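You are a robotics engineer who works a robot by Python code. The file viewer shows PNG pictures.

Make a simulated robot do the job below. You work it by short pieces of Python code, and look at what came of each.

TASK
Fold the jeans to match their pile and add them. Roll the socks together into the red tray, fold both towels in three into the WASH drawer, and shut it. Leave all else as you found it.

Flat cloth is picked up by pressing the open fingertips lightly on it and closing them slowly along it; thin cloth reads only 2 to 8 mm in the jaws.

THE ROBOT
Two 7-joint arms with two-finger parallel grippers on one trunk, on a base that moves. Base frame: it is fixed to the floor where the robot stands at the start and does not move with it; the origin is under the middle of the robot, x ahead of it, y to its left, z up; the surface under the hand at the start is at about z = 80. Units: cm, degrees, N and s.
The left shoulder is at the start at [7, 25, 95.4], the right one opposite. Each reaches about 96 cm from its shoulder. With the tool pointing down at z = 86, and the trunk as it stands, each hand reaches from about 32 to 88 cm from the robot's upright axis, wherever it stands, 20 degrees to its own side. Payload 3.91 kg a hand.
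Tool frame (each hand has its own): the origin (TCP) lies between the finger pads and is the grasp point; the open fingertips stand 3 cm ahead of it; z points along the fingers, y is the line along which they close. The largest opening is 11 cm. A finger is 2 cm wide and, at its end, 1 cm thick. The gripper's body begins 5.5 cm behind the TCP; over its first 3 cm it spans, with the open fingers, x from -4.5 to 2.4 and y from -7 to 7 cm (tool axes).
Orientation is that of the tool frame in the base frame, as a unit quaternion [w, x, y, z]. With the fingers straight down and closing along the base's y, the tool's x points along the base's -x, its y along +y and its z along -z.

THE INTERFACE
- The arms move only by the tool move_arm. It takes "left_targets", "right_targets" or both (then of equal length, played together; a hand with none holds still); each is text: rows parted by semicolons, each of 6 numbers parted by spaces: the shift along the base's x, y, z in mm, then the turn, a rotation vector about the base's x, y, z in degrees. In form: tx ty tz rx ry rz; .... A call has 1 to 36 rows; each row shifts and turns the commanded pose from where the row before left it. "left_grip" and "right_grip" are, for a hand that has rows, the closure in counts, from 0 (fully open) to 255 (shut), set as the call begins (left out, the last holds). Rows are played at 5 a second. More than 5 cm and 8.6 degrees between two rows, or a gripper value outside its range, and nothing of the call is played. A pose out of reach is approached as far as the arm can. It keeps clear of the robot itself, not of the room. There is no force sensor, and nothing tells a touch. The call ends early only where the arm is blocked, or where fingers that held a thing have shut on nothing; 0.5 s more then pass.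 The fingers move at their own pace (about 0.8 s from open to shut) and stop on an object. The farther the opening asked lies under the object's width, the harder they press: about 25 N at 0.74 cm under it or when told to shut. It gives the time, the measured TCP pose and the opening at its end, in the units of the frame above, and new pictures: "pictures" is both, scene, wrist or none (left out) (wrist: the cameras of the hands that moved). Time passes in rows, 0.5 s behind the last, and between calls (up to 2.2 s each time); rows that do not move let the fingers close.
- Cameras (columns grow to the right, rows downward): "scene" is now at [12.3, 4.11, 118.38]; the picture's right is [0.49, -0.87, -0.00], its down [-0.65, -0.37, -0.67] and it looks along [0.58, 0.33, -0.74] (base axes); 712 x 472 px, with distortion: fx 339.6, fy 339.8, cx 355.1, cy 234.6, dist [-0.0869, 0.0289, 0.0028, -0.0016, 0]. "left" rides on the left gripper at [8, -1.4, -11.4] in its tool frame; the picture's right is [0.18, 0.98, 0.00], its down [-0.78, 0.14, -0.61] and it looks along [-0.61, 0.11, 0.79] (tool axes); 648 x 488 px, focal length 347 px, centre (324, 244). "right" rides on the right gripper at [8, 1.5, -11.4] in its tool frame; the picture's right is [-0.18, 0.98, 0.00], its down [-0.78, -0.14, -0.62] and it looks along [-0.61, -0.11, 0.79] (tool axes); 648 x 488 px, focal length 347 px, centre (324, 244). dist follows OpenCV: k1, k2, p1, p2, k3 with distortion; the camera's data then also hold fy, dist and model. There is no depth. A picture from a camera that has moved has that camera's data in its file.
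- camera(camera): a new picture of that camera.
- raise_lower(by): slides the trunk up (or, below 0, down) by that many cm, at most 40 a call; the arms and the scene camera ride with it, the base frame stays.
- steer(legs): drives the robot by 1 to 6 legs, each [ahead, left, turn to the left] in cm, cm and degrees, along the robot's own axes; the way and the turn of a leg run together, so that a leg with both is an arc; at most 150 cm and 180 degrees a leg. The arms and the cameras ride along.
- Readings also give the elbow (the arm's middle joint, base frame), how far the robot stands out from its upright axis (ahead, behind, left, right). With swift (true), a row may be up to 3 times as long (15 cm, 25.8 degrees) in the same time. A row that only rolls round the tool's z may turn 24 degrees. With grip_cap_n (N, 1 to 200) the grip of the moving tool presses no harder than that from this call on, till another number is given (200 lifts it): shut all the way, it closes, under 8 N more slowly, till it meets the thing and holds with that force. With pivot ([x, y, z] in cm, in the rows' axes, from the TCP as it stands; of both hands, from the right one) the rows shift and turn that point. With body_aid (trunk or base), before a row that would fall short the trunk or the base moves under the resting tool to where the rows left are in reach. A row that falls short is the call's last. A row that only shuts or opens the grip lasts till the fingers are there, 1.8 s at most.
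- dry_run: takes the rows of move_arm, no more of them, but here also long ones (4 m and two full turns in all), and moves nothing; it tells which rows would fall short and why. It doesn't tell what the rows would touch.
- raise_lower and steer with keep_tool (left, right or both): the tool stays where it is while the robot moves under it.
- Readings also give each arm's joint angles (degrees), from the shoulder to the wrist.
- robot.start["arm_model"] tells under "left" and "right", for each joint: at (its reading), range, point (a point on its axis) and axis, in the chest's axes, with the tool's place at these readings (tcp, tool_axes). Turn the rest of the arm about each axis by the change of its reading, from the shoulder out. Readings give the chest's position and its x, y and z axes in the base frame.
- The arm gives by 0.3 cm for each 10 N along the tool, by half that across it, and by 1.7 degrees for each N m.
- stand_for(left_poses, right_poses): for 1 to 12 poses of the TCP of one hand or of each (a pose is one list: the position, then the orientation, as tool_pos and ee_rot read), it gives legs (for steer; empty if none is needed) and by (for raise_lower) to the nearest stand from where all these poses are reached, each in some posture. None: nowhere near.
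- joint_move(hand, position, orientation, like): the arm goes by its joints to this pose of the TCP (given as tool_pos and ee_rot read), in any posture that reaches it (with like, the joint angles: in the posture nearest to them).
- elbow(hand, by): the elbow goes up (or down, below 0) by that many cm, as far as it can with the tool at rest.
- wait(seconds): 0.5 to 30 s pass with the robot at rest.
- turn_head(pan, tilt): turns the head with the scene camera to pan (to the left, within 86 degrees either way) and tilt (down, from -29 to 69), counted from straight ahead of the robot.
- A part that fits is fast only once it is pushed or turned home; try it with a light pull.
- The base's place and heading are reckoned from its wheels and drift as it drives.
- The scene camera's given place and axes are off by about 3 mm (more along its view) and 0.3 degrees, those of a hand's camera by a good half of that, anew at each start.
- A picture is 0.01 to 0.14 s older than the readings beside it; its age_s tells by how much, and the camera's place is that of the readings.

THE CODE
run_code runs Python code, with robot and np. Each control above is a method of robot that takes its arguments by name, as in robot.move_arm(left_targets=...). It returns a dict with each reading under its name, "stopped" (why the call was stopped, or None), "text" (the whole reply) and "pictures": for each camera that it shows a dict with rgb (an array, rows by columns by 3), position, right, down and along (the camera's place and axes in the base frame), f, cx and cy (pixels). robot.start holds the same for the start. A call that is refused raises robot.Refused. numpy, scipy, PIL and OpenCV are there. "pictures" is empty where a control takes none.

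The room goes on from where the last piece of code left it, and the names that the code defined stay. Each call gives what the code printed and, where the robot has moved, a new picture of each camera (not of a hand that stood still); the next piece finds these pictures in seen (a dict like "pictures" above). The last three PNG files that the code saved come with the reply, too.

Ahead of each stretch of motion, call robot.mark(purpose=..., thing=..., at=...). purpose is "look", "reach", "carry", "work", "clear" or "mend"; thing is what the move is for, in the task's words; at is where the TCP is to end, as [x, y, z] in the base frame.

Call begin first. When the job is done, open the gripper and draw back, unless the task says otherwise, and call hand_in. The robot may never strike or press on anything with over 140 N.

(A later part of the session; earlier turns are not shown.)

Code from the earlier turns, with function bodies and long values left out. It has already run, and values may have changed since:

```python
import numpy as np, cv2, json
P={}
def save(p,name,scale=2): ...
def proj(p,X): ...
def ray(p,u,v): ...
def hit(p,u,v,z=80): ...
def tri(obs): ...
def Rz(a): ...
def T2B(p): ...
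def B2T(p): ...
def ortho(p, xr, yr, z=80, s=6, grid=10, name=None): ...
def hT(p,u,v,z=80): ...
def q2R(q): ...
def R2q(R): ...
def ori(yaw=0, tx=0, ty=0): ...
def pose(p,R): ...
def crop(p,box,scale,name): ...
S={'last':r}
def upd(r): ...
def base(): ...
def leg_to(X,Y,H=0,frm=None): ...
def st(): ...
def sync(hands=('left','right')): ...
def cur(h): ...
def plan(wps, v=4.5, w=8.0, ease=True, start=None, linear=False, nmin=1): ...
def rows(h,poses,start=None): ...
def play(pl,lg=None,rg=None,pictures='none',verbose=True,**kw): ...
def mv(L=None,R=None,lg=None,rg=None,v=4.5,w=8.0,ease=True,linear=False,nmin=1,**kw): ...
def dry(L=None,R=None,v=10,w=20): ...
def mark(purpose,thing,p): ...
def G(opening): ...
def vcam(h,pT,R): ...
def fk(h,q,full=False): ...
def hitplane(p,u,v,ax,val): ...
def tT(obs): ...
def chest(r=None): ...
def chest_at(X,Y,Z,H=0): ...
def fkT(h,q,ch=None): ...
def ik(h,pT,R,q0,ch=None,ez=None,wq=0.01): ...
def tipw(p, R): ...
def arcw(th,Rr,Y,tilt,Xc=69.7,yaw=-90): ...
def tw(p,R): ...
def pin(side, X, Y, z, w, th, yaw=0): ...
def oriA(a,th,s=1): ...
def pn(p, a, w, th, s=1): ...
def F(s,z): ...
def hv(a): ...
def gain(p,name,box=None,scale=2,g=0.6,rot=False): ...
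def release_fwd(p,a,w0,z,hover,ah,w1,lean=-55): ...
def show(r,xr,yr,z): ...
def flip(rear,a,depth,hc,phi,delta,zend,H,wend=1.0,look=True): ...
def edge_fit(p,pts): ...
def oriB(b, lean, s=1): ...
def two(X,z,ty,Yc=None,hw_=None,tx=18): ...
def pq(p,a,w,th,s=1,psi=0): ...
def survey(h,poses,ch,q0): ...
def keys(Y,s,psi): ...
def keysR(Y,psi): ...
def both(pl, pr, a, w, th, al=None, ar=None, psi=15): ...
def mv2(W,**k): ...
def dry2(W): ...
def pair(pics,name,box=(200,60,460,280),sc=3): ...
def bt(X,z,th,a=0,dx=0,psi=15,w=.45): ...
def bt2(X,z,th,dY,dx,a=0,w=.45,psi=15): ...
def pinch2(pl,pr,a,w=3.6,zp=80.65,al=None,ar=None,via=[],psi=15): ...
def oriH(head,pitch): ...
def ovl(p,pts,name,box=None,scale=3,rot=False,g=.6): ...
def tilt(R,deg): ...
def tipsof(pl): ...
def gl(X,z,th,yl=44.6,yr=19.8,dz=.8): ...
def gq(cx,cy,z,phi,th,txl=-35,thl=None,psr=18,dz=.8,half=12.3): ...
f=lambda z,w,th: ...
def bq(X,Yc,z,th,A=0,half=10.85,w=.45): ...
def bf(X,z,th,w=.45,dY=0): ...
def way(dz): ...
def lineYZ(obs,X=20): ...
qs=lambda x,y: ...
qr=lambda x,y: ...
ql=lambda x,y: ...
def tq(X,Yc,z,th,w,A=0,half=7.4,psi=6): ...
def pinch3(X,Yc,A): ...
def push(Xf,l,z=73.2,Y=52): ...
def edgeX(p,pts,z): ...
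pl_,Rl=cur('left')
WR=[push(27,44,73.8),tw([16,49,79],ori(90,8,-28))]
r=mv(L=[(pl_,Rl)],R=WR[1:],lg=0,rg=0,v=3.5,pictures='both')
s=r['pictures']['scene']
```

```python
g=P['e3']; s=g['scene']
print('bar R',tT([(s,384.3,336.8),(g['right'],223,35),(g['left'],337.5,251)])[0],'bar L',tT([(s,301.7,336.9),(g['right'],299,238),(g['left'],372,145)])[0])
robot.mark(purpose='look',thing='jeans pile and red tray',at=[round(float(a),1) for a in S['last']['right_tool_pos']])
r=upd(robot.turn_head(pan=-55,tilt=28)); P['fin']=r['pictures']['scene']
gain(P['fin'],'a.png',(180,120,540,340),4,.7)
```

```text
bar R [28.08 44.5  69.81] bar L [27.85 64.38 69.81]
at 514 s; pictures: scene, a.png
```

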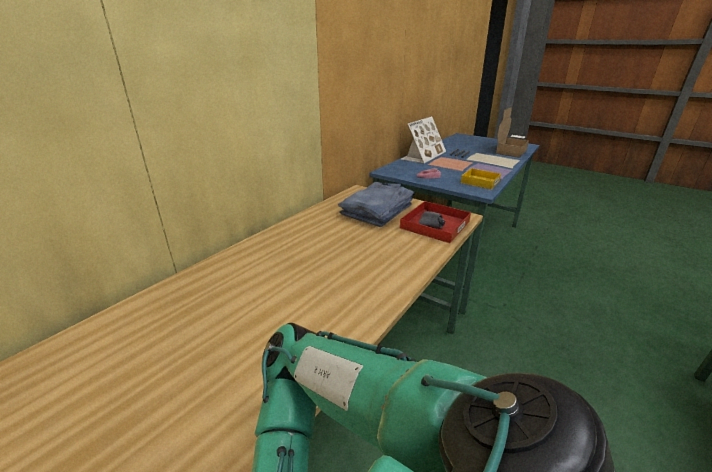

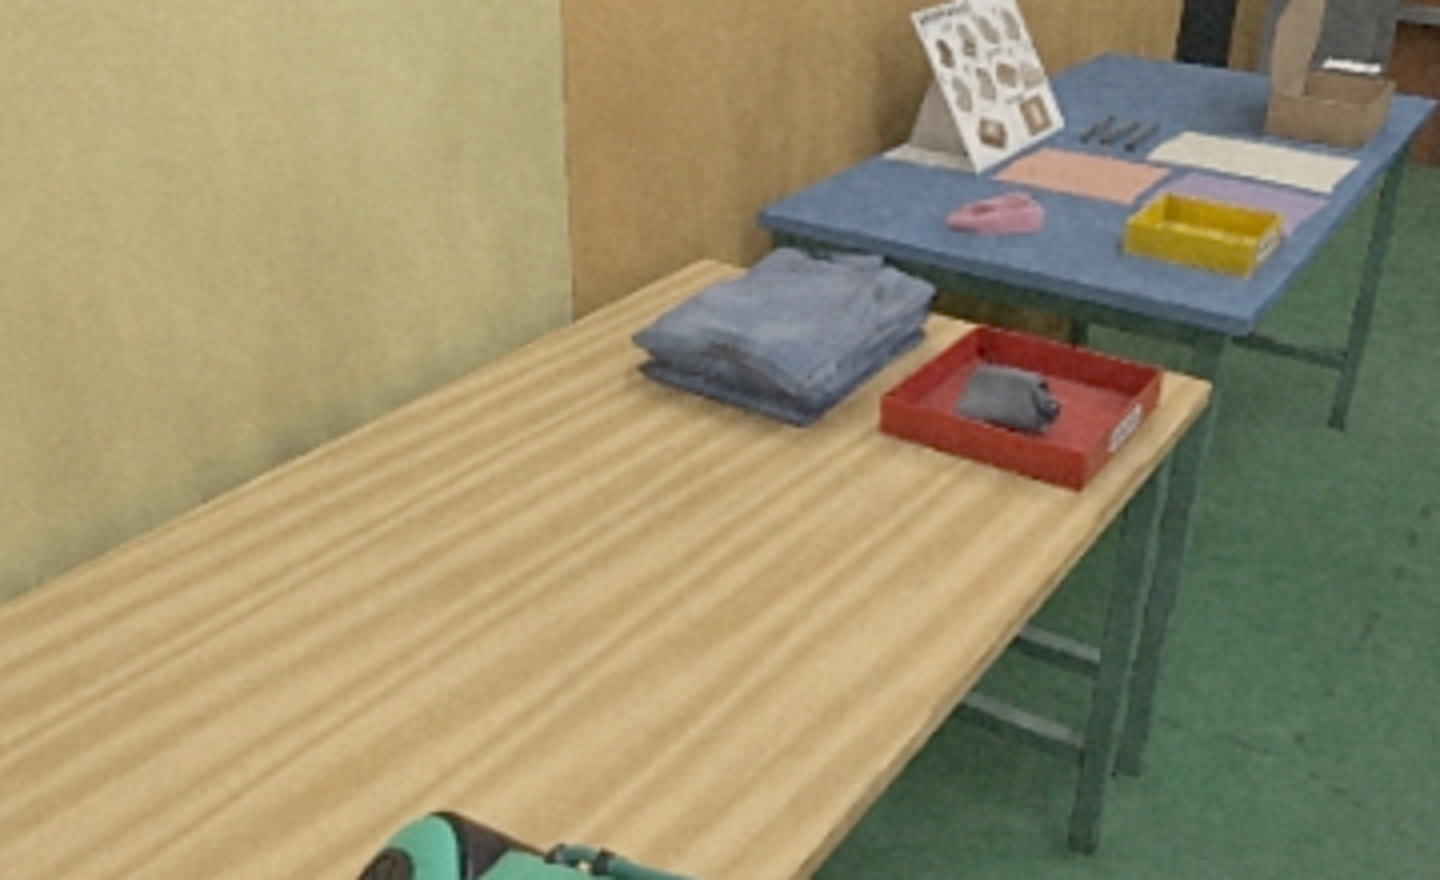

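Request:
hand_in()

```text
Handed in.
```

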